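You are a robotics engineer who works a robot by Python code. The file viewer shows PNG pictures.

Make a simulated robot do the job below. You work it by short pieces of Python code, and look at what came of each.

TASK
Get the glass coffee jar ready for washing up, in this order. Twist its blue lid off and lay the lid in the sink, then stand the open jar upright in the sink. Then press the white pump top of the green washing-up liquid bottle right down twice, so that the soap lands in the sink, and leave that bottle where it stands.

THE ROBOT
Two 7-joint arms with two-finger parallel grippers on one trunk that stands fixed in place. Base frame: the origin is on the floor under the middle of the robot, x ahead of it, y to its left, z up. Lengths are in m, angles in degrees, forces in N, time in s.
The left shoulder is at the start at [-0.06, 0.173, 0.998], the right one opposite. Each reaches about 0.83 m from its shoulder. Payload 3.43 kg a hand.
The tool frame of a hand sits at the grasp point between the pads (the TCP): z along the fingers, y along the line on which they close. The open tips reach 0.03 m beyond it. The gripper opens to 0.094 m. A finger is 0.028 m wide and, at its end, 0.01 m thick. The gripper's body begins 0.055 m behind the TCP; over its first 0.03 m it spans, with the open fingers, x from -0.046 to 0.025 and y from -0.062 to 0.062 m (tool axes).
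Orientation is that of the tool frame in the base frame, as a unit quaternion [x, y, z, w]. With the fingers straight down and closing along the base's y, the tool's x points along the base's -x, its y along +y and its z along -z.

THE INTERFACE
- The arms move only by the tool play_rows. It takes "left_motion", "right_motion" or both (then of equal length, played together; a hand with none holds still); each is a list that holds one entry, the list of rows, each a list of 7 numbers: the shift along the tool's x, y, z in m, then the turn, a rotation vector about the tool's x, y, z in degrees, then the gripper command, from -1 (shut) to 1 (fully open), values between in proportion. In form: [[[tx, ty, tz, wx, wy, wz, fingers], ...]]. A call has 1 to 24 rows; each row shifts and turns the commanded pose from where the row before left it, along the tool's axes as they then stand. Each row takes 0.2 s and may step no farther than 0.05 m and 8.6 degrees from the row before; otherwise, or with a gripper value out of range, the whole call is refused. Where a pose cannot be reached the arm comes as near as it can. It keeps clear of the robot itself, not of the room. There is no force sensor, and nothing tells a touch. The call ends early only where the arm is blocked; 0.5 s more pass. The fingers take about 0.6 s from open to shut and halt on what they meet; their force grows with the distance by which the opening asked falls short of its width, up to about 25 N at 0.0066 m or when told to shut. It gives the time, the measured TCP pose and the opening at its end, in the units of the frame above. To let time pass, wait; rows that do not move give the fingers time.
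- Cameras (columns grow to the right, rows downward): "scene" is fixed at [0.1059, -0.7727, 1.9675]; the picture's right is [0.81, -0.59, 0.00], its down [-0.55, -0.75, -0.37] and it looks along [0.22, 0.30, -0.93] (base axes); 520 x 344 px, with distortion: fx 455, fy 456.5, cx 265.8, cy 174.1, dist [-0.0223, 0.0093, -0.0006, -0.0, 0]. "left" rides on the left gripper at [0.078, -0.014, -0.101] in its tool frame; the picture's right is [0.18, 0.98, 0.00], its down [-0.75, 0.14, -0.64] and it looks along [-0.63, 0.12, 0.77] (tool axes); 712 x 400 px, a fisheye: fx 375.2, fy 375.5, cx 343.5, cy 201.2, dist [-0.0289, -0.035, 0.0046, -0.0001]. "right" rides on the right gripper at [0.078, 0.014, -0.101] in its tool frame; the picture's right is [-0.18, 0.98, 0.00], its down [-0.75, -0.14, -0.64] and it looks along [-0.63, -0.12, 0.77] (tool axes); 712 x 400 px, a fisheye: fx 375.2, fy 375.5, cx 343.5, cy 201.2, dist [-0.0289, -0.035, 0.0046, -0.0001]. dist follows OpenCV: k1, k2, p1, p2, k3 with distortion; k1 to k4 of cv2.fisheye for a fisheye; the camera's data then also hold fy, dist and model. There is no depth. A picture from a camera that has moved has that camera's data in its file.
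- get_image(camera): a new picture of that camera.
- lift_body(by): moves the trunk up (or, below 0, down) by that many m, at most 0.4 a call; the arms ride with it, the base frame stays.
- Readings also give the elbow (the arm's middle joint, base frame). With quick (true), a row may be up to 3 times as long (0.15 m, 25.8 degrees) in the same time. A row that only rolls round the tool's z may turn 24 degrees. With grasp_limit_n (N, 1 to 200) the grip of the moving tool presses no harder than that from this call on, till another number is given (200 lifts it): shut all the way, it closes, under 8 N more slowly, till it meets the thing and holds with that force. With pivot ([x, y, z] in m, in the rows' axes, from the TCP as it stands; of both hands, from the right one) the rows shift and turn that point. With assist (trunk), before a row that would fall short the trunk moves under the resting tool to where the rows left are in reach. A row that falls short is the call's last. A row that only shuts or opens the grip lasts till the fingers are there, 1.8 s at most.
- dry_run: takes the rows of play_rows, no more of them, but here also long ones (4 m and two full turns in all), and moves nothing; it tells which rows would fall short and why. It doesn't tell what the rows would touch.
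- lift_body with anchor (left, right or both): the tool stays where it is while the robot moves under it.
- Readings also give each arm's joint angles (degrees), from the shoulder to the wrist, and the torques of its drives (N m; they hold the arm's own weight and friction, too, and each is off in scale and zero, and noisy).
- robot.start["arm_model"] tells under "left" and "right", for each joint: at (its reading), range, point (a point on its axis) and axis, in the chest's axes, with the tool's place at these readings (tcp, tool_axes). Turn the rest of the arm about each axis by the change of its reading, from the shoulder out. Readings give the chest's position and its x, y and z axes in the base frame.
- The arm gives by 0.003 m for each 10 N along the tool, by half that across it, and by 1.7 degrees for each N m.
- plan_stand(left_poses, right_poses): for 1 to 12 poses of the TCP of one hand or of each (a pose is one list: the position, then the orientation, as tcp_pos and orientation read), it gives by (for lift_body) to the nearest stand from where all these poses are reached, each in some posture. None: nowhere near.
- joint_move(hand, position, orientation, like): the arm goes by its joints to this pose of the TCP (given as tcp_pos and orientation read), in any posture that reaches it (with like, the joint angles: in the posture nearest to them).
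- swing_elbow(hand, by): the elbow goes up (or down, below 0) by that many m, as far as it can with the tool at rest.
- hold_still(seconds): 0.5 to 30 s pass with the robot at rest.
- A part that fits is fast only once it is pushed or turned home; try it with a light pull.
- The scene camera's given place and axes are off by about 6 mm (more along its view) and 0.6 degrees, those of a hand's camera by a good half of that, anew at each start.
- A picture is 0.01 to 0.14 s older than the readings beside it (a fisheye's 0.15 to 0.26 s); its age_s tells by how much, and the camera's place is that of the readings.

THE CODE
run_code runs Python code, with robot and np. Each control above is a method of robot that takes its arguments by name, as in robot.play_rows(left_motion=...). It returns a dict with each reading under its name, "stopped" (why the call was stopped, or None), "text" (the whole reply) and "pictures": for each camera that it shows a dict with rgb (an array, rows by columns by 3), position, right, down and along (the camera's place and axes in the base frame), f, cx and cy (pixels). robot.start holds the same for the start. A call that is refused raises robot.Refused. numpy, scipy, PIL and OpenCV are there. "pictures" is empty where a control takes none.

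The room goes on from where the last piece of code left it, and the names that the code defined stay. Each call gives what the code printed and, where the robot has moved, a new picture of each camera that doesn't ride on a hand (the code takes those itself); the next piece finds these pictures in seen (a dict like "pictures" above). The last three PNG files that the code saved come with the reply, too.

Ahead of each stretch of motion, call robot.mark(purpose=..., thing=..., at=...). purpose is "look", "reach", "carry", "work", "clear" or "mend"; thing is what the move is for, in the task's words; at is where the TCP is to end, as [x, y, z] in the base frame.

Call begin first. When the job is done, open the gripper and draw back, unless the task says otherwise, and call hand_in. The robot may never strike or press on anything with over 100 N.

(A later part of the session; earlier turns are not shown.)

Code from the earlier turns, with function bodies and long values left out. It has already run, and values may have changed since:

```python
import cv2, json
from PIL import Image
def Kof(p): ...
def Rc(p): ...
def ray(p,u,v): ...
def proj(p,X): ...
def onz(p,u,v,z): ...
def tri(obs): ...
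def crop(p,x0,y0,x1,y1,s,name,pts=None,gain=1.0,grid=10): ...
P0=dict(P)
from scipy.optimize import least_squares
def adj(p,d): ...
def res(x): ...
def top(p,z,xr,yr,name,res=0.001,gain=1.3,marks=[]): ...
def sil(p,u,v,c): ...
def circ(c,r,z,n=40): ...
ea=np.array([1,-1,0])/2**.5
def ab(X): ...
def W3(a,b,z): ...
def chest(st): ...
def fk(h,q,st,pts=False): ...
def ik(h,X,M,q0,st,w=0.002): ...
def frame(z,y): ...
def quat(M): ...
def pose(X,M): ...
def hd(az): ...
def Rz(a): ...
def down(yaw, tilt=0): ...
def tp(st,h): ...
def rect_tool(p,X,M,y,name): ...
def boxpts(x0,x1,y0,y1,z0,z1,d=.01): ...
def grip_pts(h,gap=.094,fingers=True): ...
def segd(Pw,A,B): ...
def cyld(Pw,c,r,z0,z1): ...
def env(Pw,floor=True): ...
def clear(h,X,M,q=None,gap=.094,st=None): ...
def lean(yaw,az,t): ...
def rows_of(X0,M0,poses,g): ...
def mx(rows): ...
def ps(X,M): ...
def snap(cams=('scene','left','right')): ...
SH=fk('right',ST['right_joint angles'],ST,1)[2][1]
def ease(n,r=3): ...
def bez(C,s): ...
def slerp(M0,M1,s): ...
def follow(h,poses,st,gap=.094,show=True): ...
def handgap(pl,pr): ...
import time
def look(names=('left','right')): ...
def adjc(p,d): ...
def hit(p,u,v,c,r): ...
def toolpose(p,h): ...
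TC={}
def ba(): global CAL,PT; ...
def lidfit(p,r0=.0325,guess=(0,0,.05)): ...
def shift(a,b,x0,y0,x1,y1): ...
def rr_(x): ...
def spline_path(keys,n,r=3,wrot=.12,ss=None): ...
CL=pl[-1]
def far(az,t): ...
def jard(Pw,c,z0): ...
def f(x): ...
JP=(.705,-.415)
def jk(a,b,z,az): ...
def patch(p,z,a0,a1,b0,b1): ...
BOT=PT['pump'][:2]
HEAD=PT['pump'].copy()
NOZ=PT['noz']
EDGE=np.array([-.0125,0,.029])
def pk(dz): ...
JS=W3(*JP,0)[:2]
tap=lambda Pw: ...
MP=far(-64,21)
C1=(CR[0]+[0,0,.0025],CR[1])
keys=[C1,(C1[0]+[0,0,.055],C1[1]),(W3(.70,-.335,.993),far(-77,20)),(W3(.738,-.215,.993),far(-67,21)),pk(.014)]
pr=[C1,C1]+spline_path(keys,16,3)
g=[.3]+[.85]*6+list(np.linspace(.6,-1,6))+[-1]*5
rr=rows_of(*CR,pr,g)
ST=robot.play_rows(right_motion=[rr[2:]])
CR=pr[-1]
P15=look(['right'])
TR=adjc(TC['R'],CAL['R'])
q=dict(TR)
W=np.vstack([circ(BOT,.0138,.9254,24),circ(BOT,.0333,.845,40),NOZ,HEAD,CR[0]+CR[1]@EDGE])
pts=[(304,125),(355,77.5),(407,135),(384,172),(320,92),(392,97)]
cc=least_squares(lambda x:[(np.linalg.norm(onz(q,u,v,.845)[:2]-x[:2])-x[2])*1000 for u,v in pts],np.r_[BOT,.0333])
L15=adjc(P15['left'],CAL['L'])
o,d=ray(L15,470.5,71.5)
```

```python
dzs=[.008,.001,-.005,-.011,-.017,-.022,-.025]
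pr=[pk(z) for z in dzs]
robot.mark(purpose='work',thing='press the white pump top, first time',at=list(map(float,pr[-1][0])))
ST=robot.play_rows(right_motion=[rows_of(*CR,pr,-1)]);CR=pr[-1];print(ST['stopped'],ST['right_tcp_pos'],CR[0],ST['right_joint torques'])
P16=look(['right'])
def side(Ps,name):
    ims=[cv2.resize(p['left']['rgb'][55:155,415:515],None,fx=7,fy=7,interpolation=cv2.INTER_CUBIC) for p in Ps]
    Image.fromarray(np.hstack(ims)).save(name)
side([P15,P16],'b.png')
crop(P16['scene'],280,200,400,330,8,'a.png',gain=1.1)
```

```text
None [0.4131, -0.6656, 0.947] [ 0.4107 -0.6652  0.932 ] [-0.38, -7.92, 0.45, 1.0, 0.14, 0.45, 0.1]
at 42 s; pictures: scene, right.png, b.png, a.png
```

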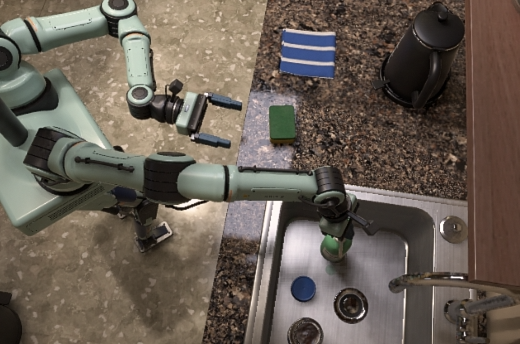

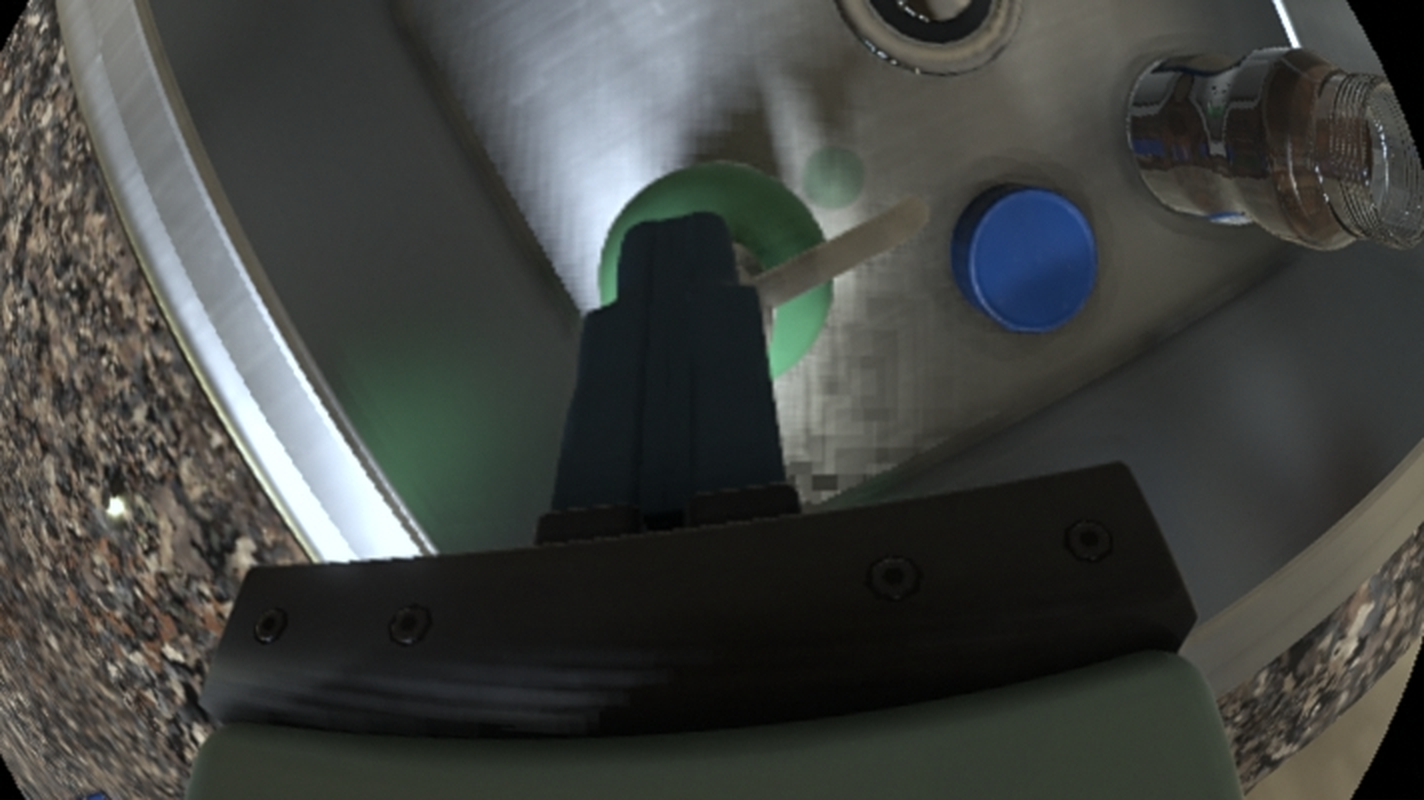

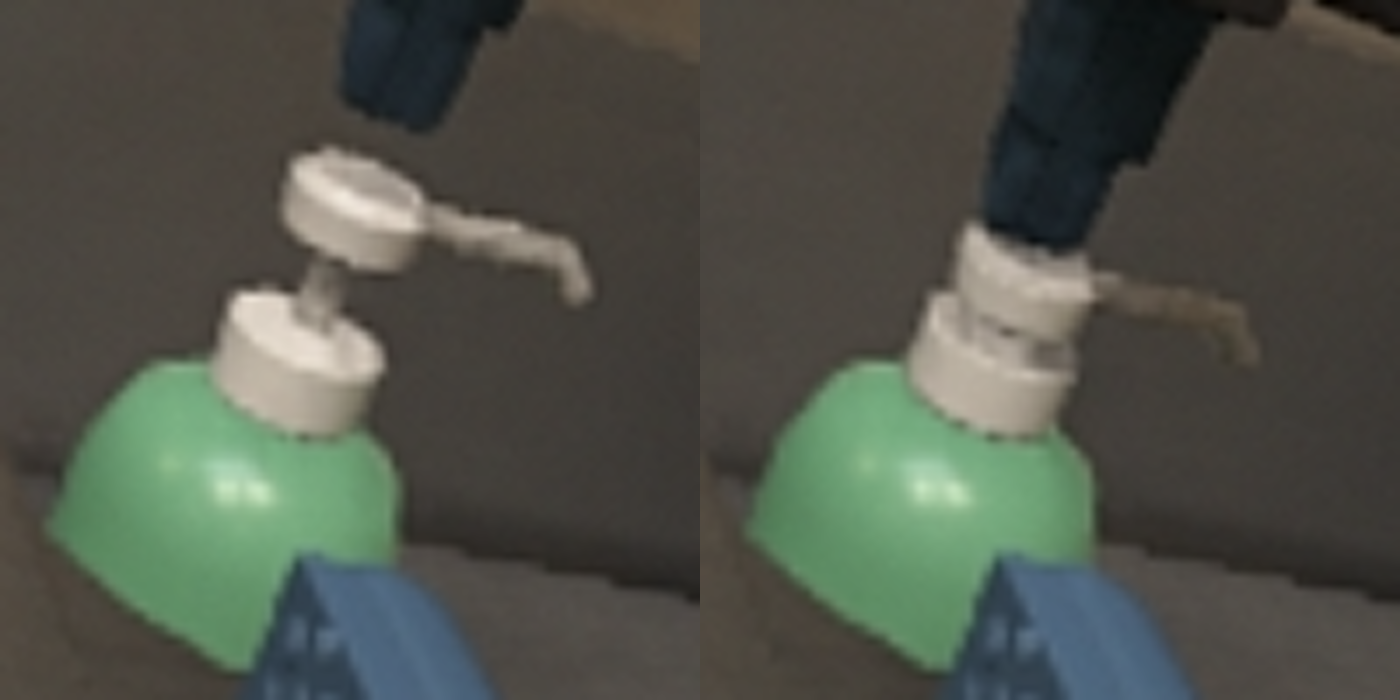

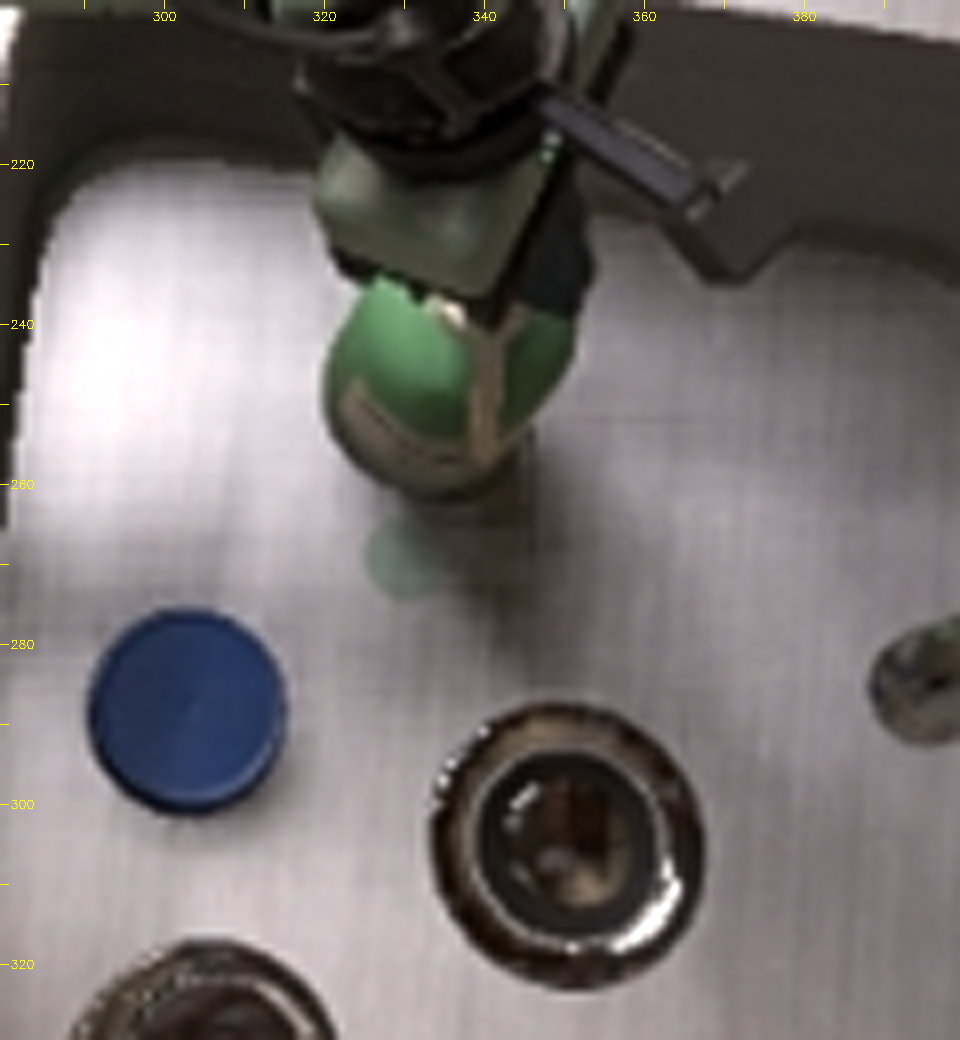

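```python
pr=[pk(-.029),pk(-.033)]
robot.mark(purpose='work',thing='press the white pump top, first time',at=list(map(float,pr[-1][0])))
ST=robot.play_rows(right_motion=[rows_of(*CR,pr,-1)]);CR=pr[-1];print(ST['stopped'],ST['right_tcp_pos'],CR[0],ST['right_joint torques'])
P17=look(['right'])
side([P16,P17],'b.png')
print('nozzle',shift(P16['left'],P17['left'],472,85,505,115),'body',shift(P16['left'],P17['left'],418,103,460,140))
```

```text
None [0.413, -0.6654, 0.9469] [ 0.4107 -0.6652  0.924 ] [0.55, -0.13, -0.77, 4.23, 0.62, 0.88, 0.15]
nozzle [-0.88 -0.13] body [0.26 0.55]
at 43 s; pictures: scene, right.png, b.png
```

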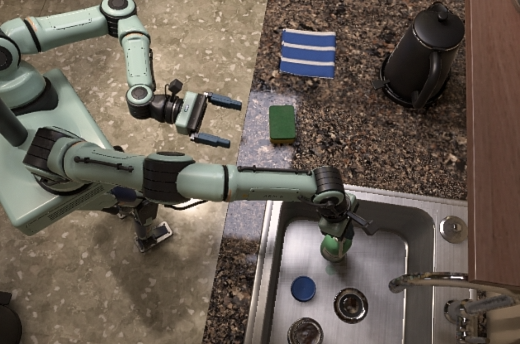

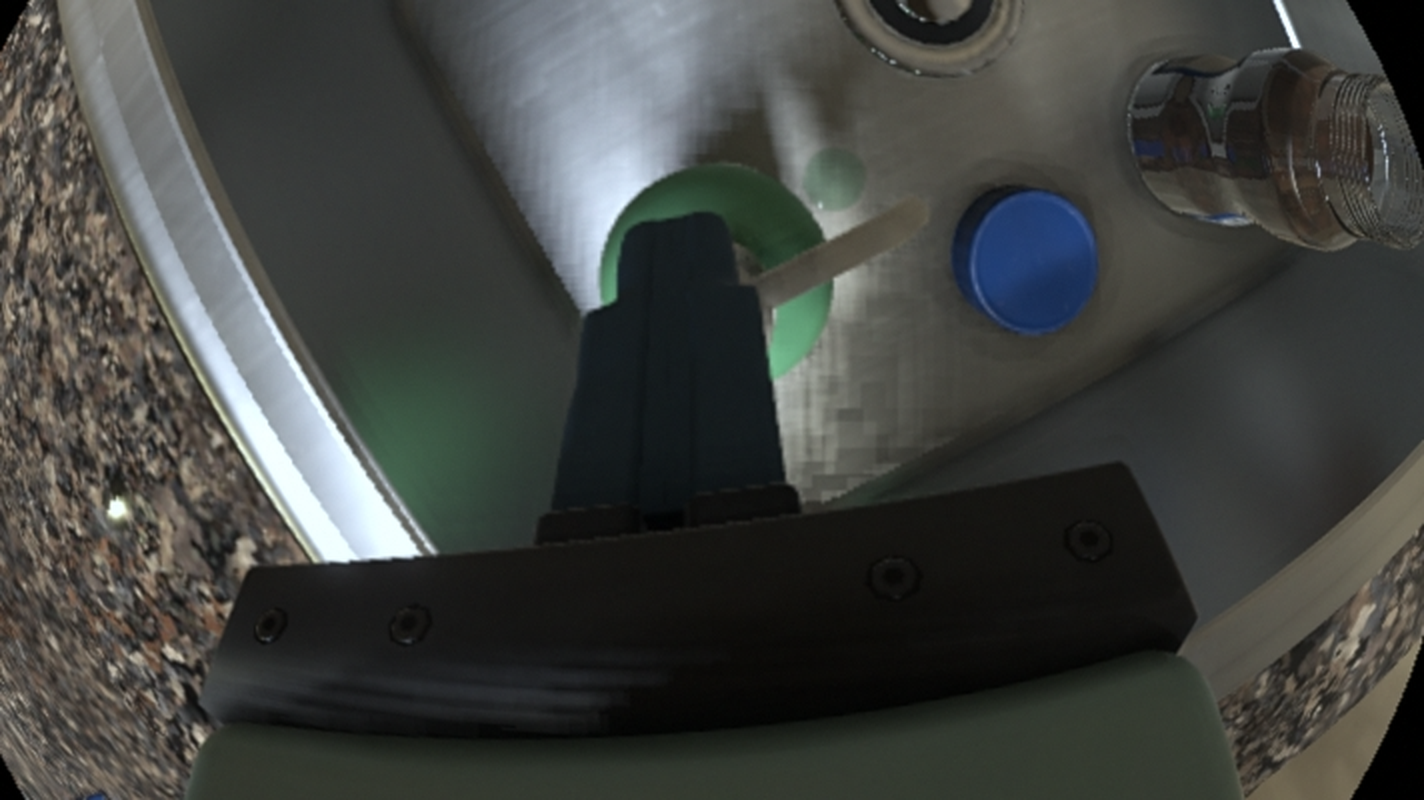

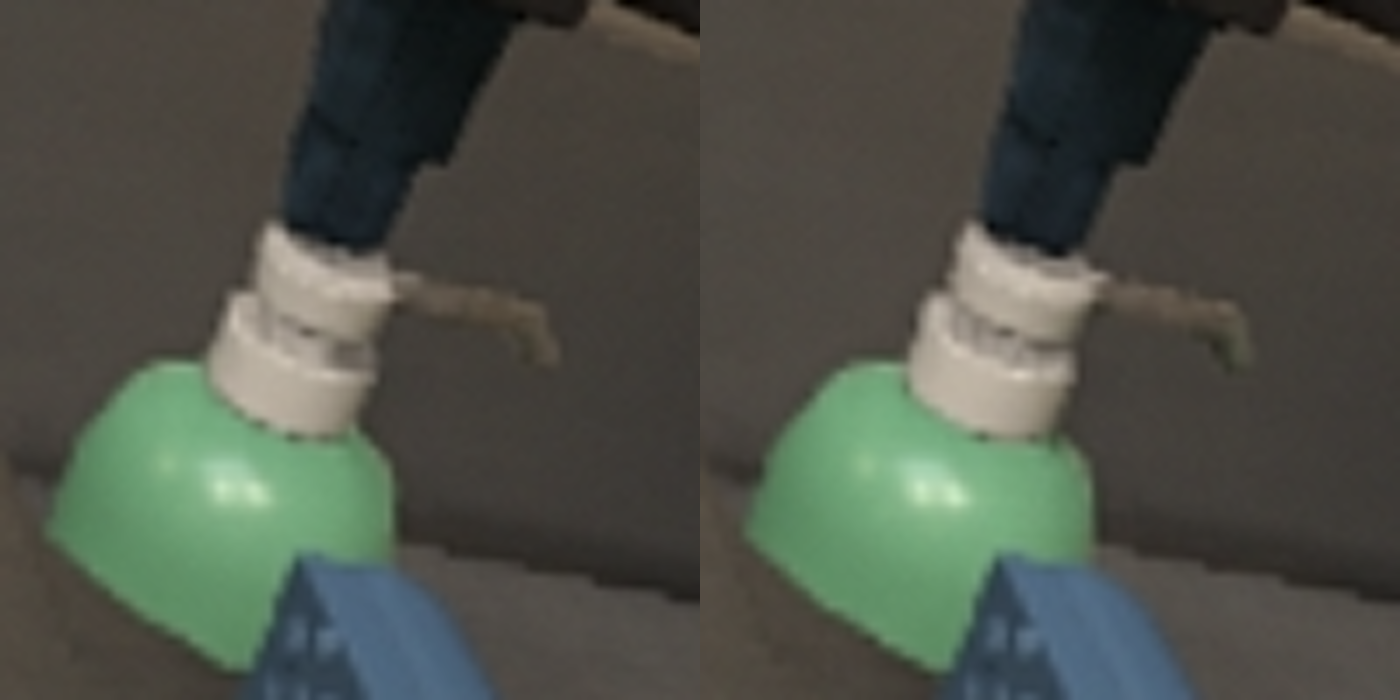

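```python
pr=[pk(z) for z in(-.026,-.016,-.007,.001,.005)]
robot.mark(purpose='work',thing='let the white pump top rise',at=list(map(float,pr[-1][0])))
ST=robot.play_rows(right_motion=[rows_of(*CR,pr,-1)]);CR=pr[-1];print(ST['stopped'],ST['right_tcp_pos'],CR[0],ST['right_joint torques'])
P18=look(['right'])
side([P15,P18],'b.png')
print('nozzle',shift(P15['left'],P18['left'],476,78,508,108),'body',shift(P15['left'],P18['left'],418,103,460,140))
```

```text
None [0.412, -0.6656, 0.9631] [ 0.4107 -0.6652  0.962 ] [-3.4, -19.81, 3.07, -4.78, -0.3, -0.27, 0.05]
nozzle [-0.44  0.18] body [0.64 0.31]
at 44 s; pictures: scene, right.png, b.png
```

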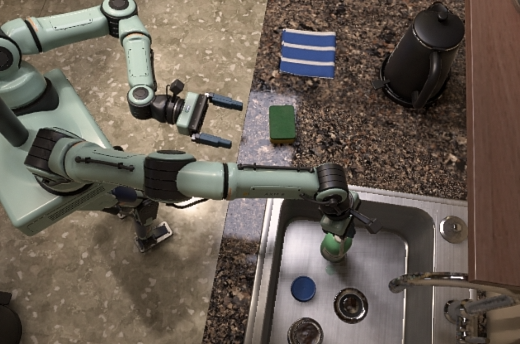

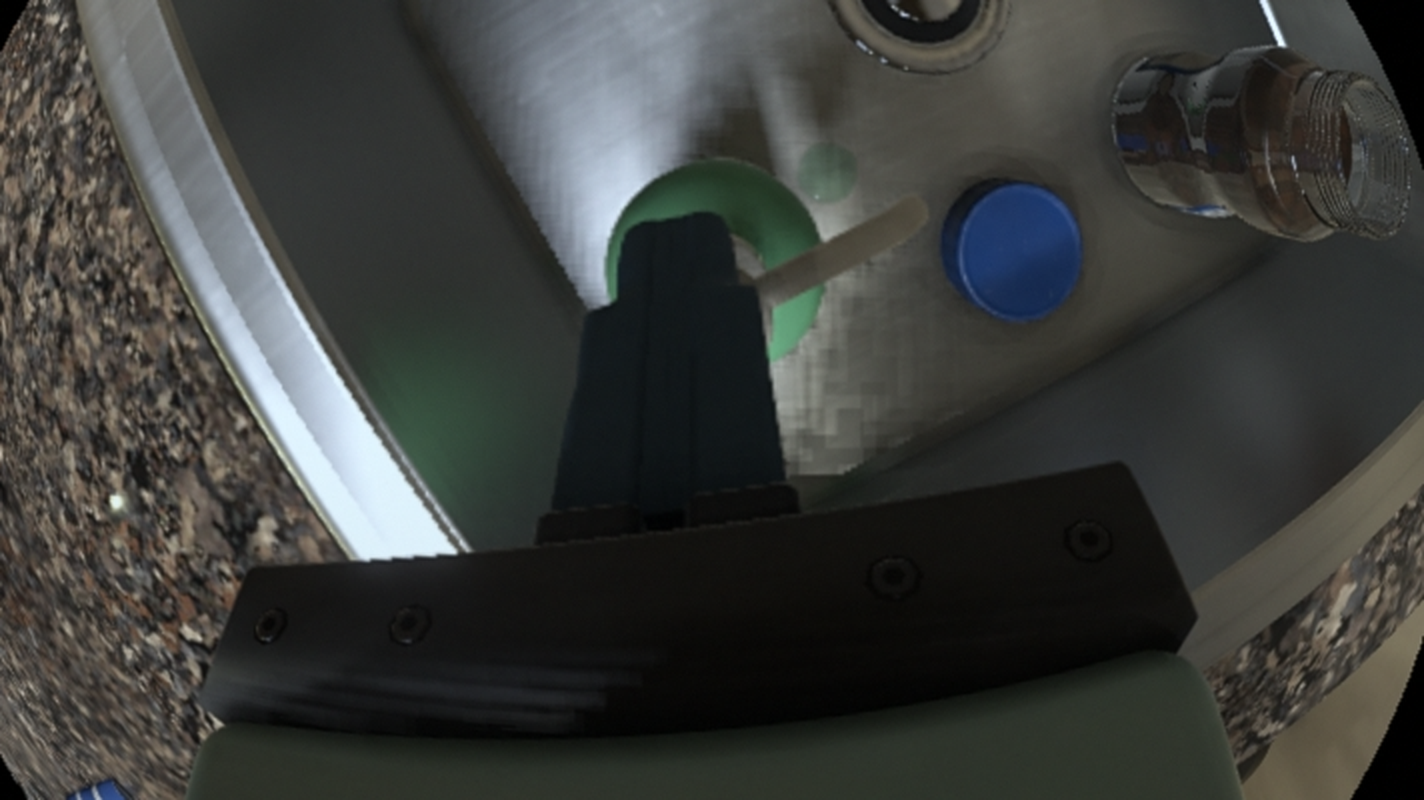

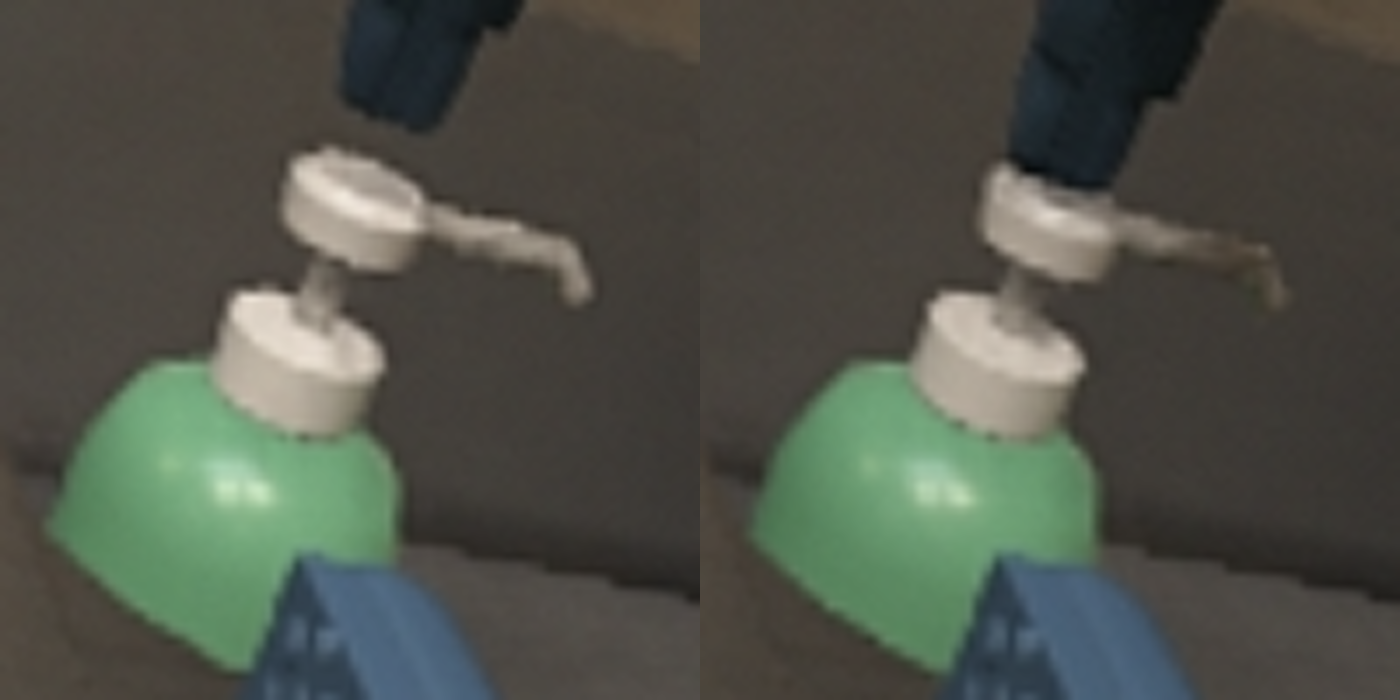

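```python
time.sleep(.4)
P19=snap()
def avg(n=6):
    return np.mean([robot.get_image(camera='left')['pictures']['left']['rgb'].astype(float) for _ in range(n)],0).astype(np.uint8)
side([P15,P19],'b.png')
print('head',shift(P15['left'],P19['left'],450,82,476,96),'collar',shift(P15['left'],P19['left'],440,97,474,122))
print(P19['left']['age_s'],toolpose(P19['right'],'right')[0])
```

```text
head [-0.12  1.39] collar [0.17 0.91]
0.221 [ 0.4117 -0.6658  0.961 ]
at 44 s; pictures: b.png
```

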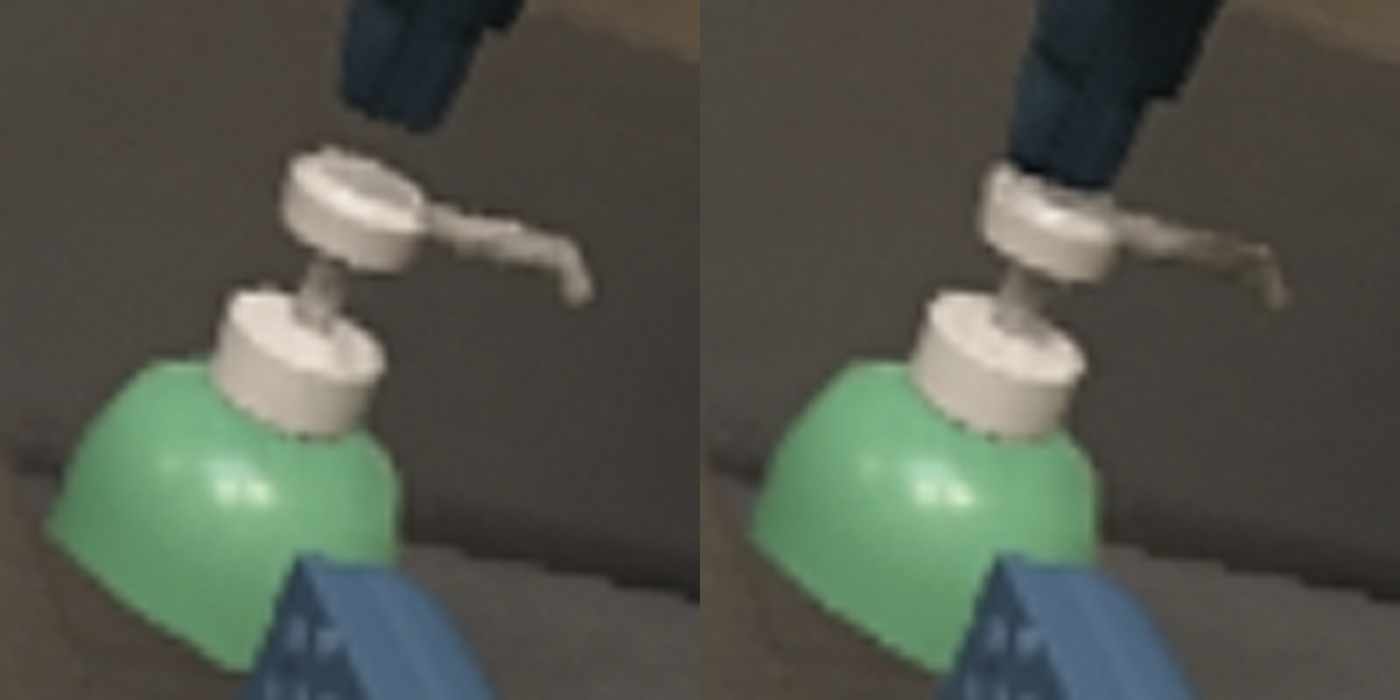

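```python
pr=[pk(.009)]
robot.mark(purpose='work',thing='let the white pump top rise',at=list(map(float,pr[-1][0])))
ST=robot.play_rows(right_motion=[rows_of(*CR,pr,-1)]);CR=pr[-1];print(ST['stopped'],ST['right_tcp_pos'],CR[0],ST['right_joint torques'])
P20=look([])
side([P15,P20],'b.png')
print('head',shift(P15['left'],P20['left'],450,82,476,96),shift(P19['left'],P20['left'],450,82,476,96),'collar',shift(P15['left'],P20['left'],440,97,474,122))
```

```text
None [0.4128, -0.6653, 0.9665] [ 0.4107 -0.6652  0.966 ] [-2.91, -20.64, 3.19, -5.11, -0.31, -0.24, 0.02]
head [0.61 0.81] [ 1.06 -0.29] collar [-0.05  1.1 ]
at 45 s; pictures: scene, b.png
```

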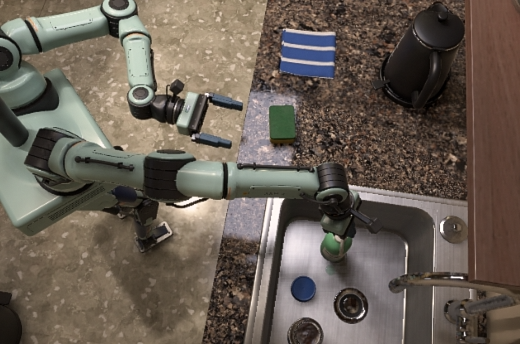

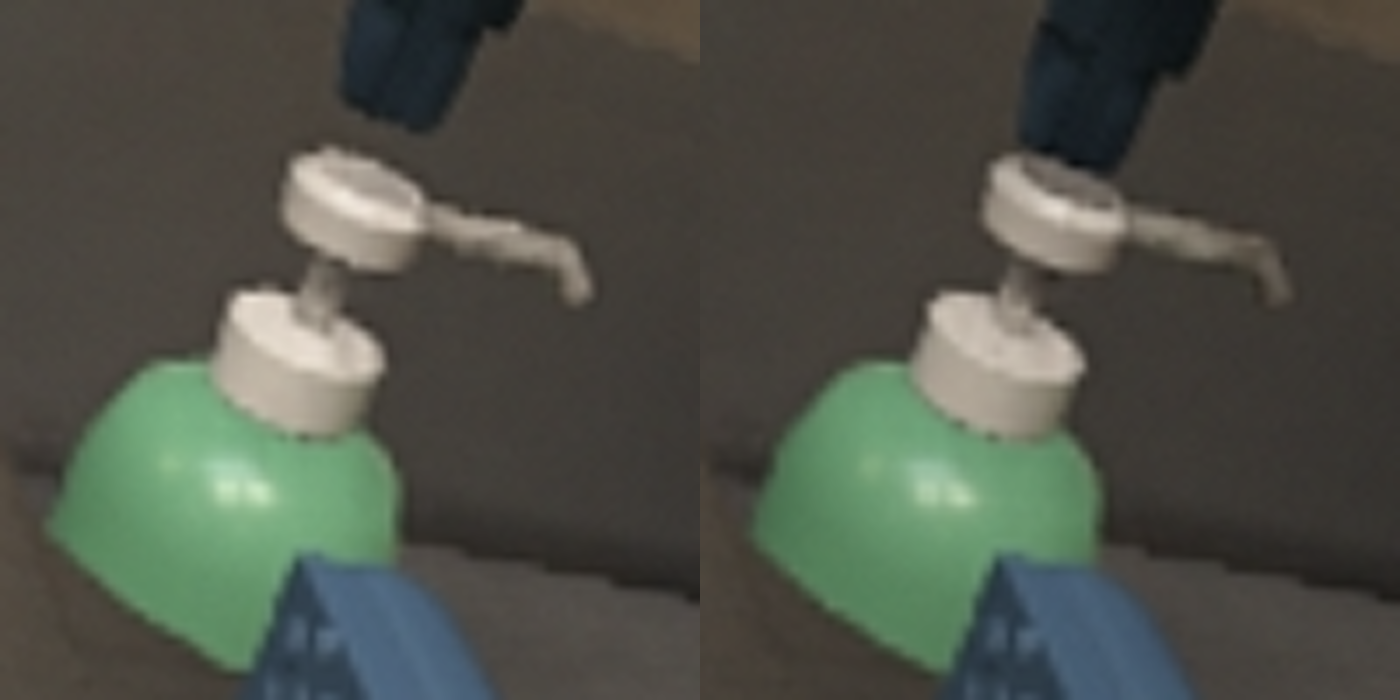

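```python
pr=[pk(z) for z in(.005,-.001,-.007,-.013,-.019,-.024,-.027)]
robot.mark(purpose='work',thing='press the white pump top, second time',at=list(map(float,pr[-1][0])))
ST=robot.play_rows(right_motion=[rows_of(*CR,pr,-1)]);CR=pr[-1];print(ST['stopped'],ST['right_tcp_pos'],CR[0],ST['right_joint torques'])
P21=look(['right'])
side([P17,P21],'b.png')
crop(P21['scene'],280,200,400,330,8,'a.png',gain=1.1)
```

```text
None [0.4139, -0.6648, 0.9456] [ 0.4107 -0.6652  0.93  ] [-0.84, -4.24, 0.4, 1.95, 0.4, 0.82, 0.02]
at 47 s; pictures: scene, right.png, b.png, a.png
```

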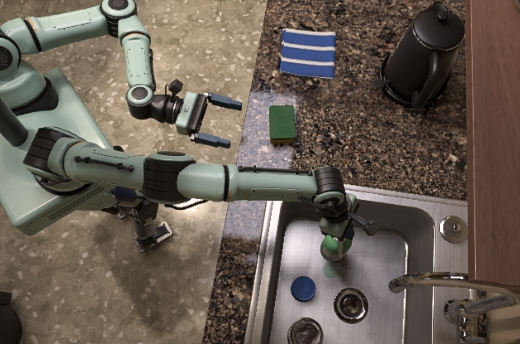

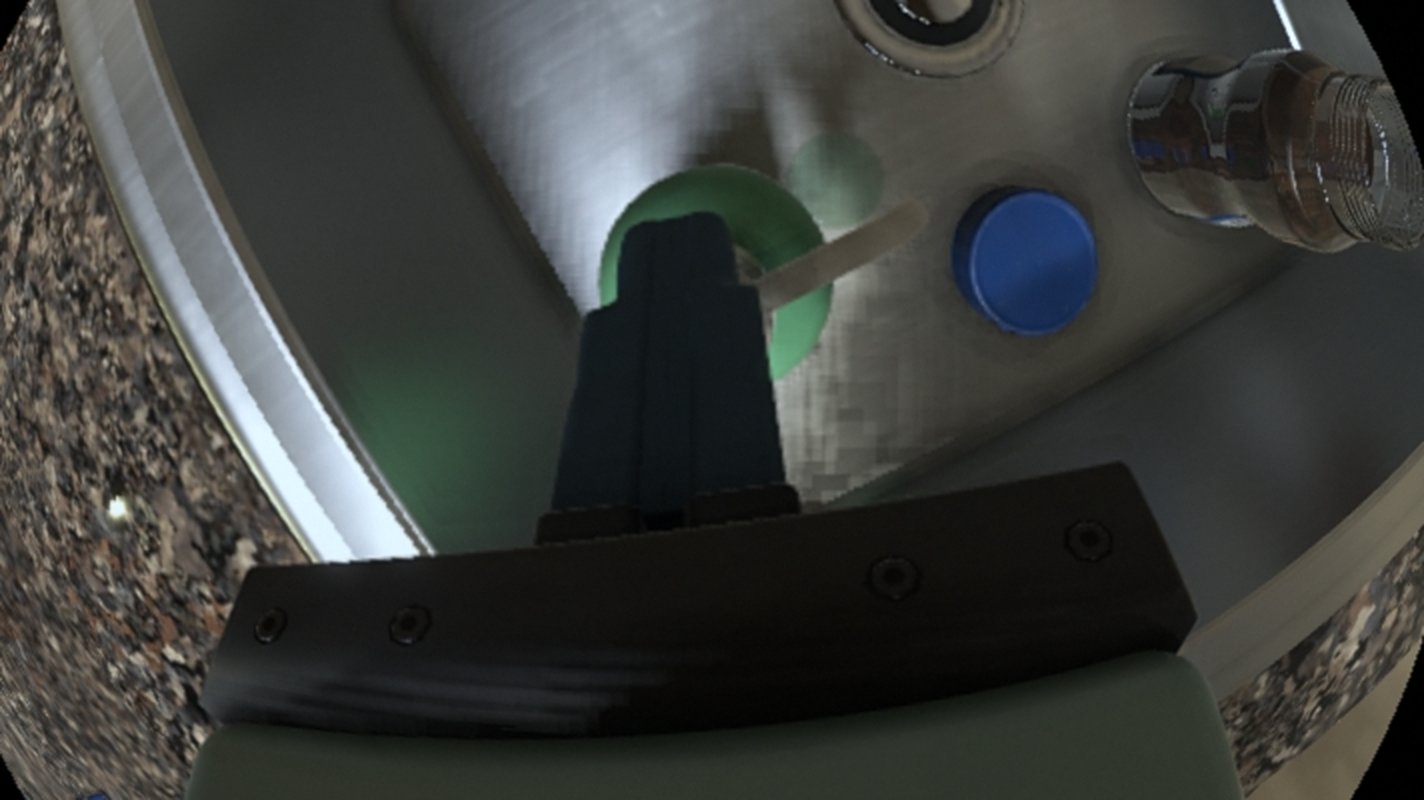

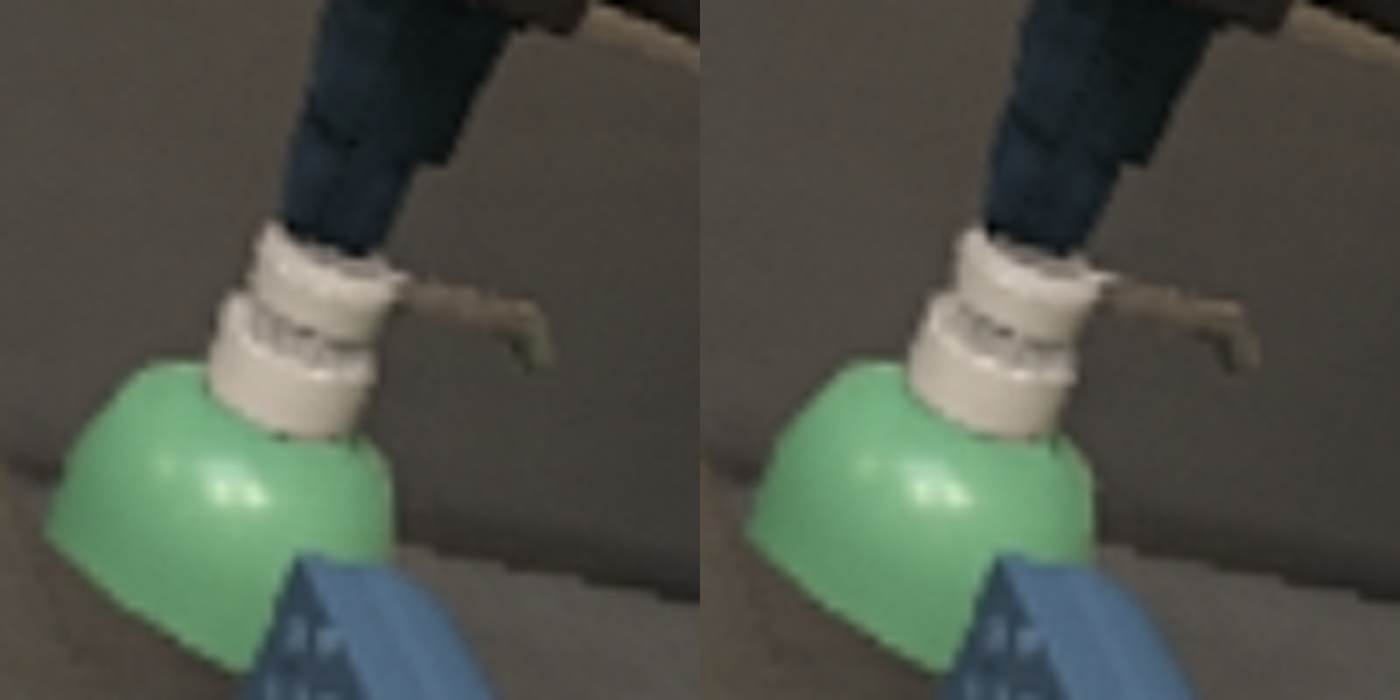

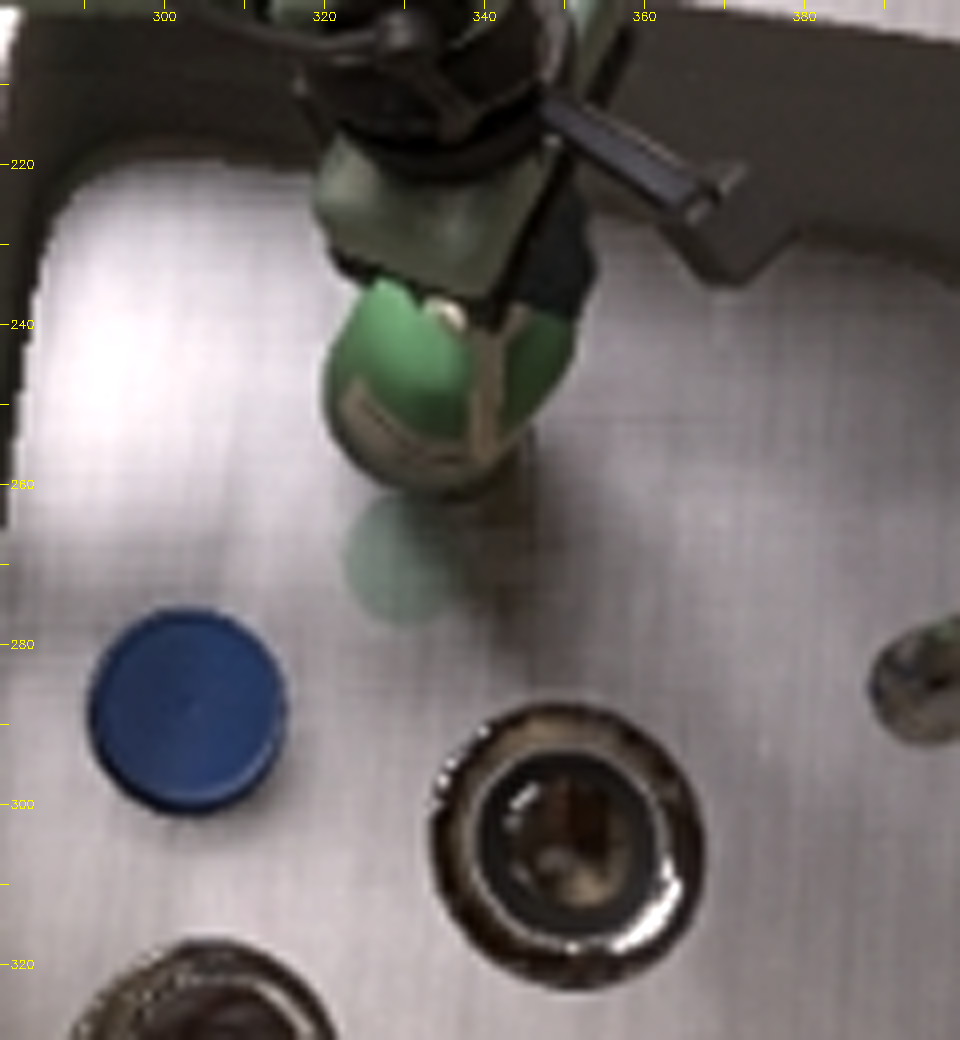

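```python
pr=[pk(z) for z in(-.021,-.011,-.001,.011)]
keys=[pk(.011),(pk(.045)[0]-.008*ea,MP),(W3(.67,-.165,1.075),far(-66,19)),(W3(.565,-.16,1.12),far(-68,14))]
v=np.array([.6,.8,1,1,1,1,1,.8,.5,.25]);ss=np.clip(np.cumsum(v)/v.sum(),0,1)
pr+=spline_path(keys,10,ss=ss)
g=[-1]*6+list(np.linspace(-.6,1,5))+[1]*3
rr=rows_of(*CR,pr,g);print(mx(rr),handgap([CL]*len(pr),pr)[-3:])
d=robot.dry_run(right_motion=[rr])['text'];print(d);assert 'every row' in d
robot.mark(purpose='clear',thing='white pump top',at=list(map(float,pr[-1][0])))
ST=robot.play_rows(right_motion=[rr]);CR=pr[-1];print(ST['text'])
P22=look(['left'])
Image.fromarray(np.hstack([cv2.resize(p['rgb'][:,230:480],None,fx=3,fy=3,interpolation=cv2.INTER_CUBIC) for p in (P0['scene'],P22['scene'])])).save('a.png')
print('bottle',shift(P0['scene'],P22['scene'],315,220,360,262),'cloth',shift(P0['scene'],P22['scene'],272,22,344,86))
```

```text
(np.float64(0.0353), np.float64(1.57)) [0.166, 0.155, 0.15]
every row is in reach
t: 50.1
left_tcp_pos: [0.331, -0.2984, 1.0024]
left_orientation: [0.658, -0.306, 0.623, 0.292]
left_finger_gap: 0.0939
left_joint angles: [3.7, 97.7, 71.3, 116.0, -4.4, -64.9, 80.9]
left_joint torques: [-4.67, -7.8, 8.34, 1.15, -1.15, 0.25, -0.02]
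left_elbow: [0.2886, 0.1433, 0.9869]
right_tcp_pos: [0.2882, -0.5132, 1.1226]
right_orientation: [0.824, -0.553, 0.102, 0.072]
right_finger_gap: 0.0942
right_joint angles: [60.3, -1.1, 27.1, 88.7, -23.1, 66.1, -142.0]
right_joint torques: [-1.39, -12.07, 1.93, -5.37, -0.25, -0.16, 0.03]
right_elbow: [0.0242, -0.2967, 1.3509]
right joints allow a turn about the tool's z of: [310.0, -30.0]
trunk travel left (down, up): [-0.33, 0.005]
chest position: [-0.0539, 0.0001, 1.0578]
chest axes: [[0.9968, 0.0, -0.0794], [0.0, 1.0, -0.0001], [0.0794, 0.0001, 0.9968]]
bottle [0.53 0.47] cloth [-0.04  0.03]
at 50 s; pictures: scene, left.png, a.png
```

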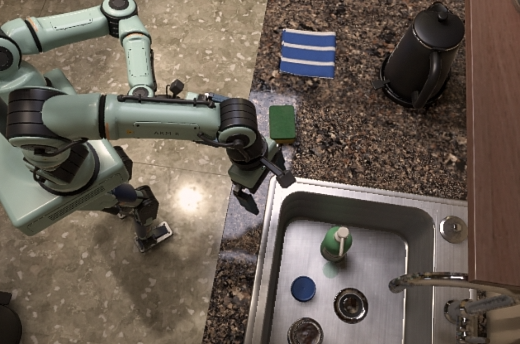

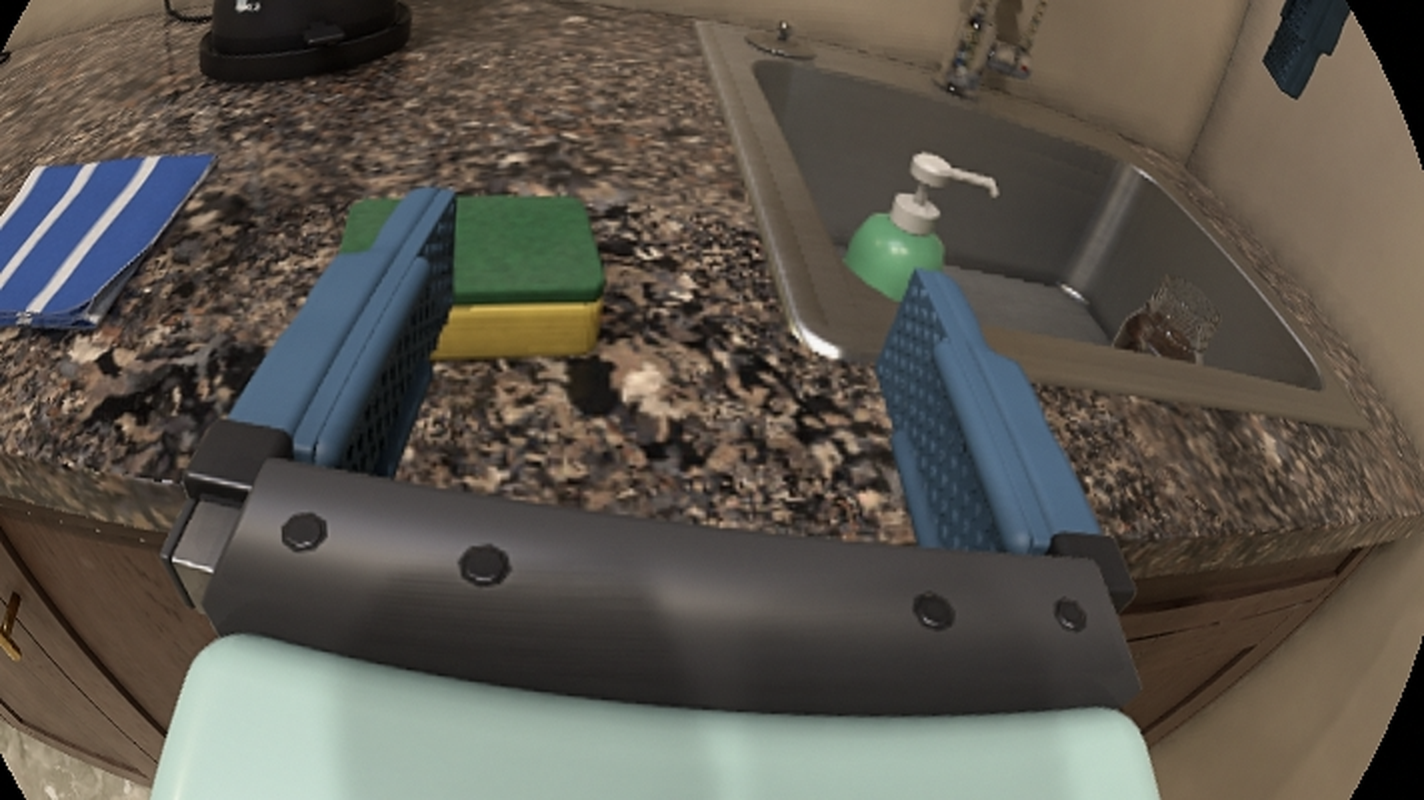

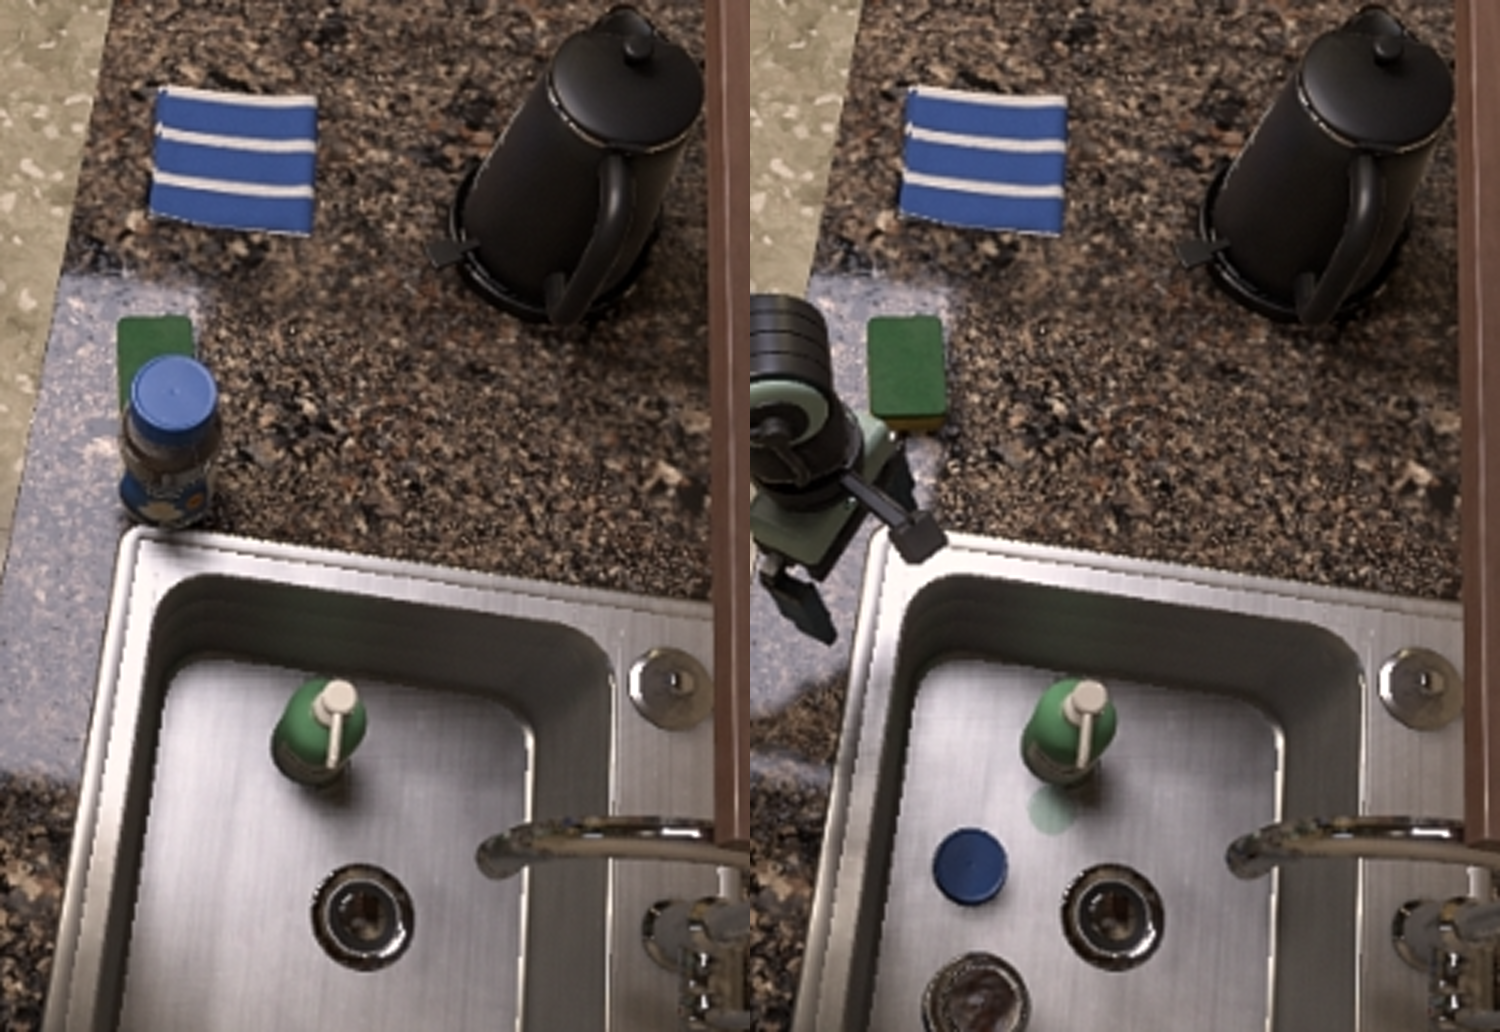

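Request:
hand_in()

```text
Handed in.
```

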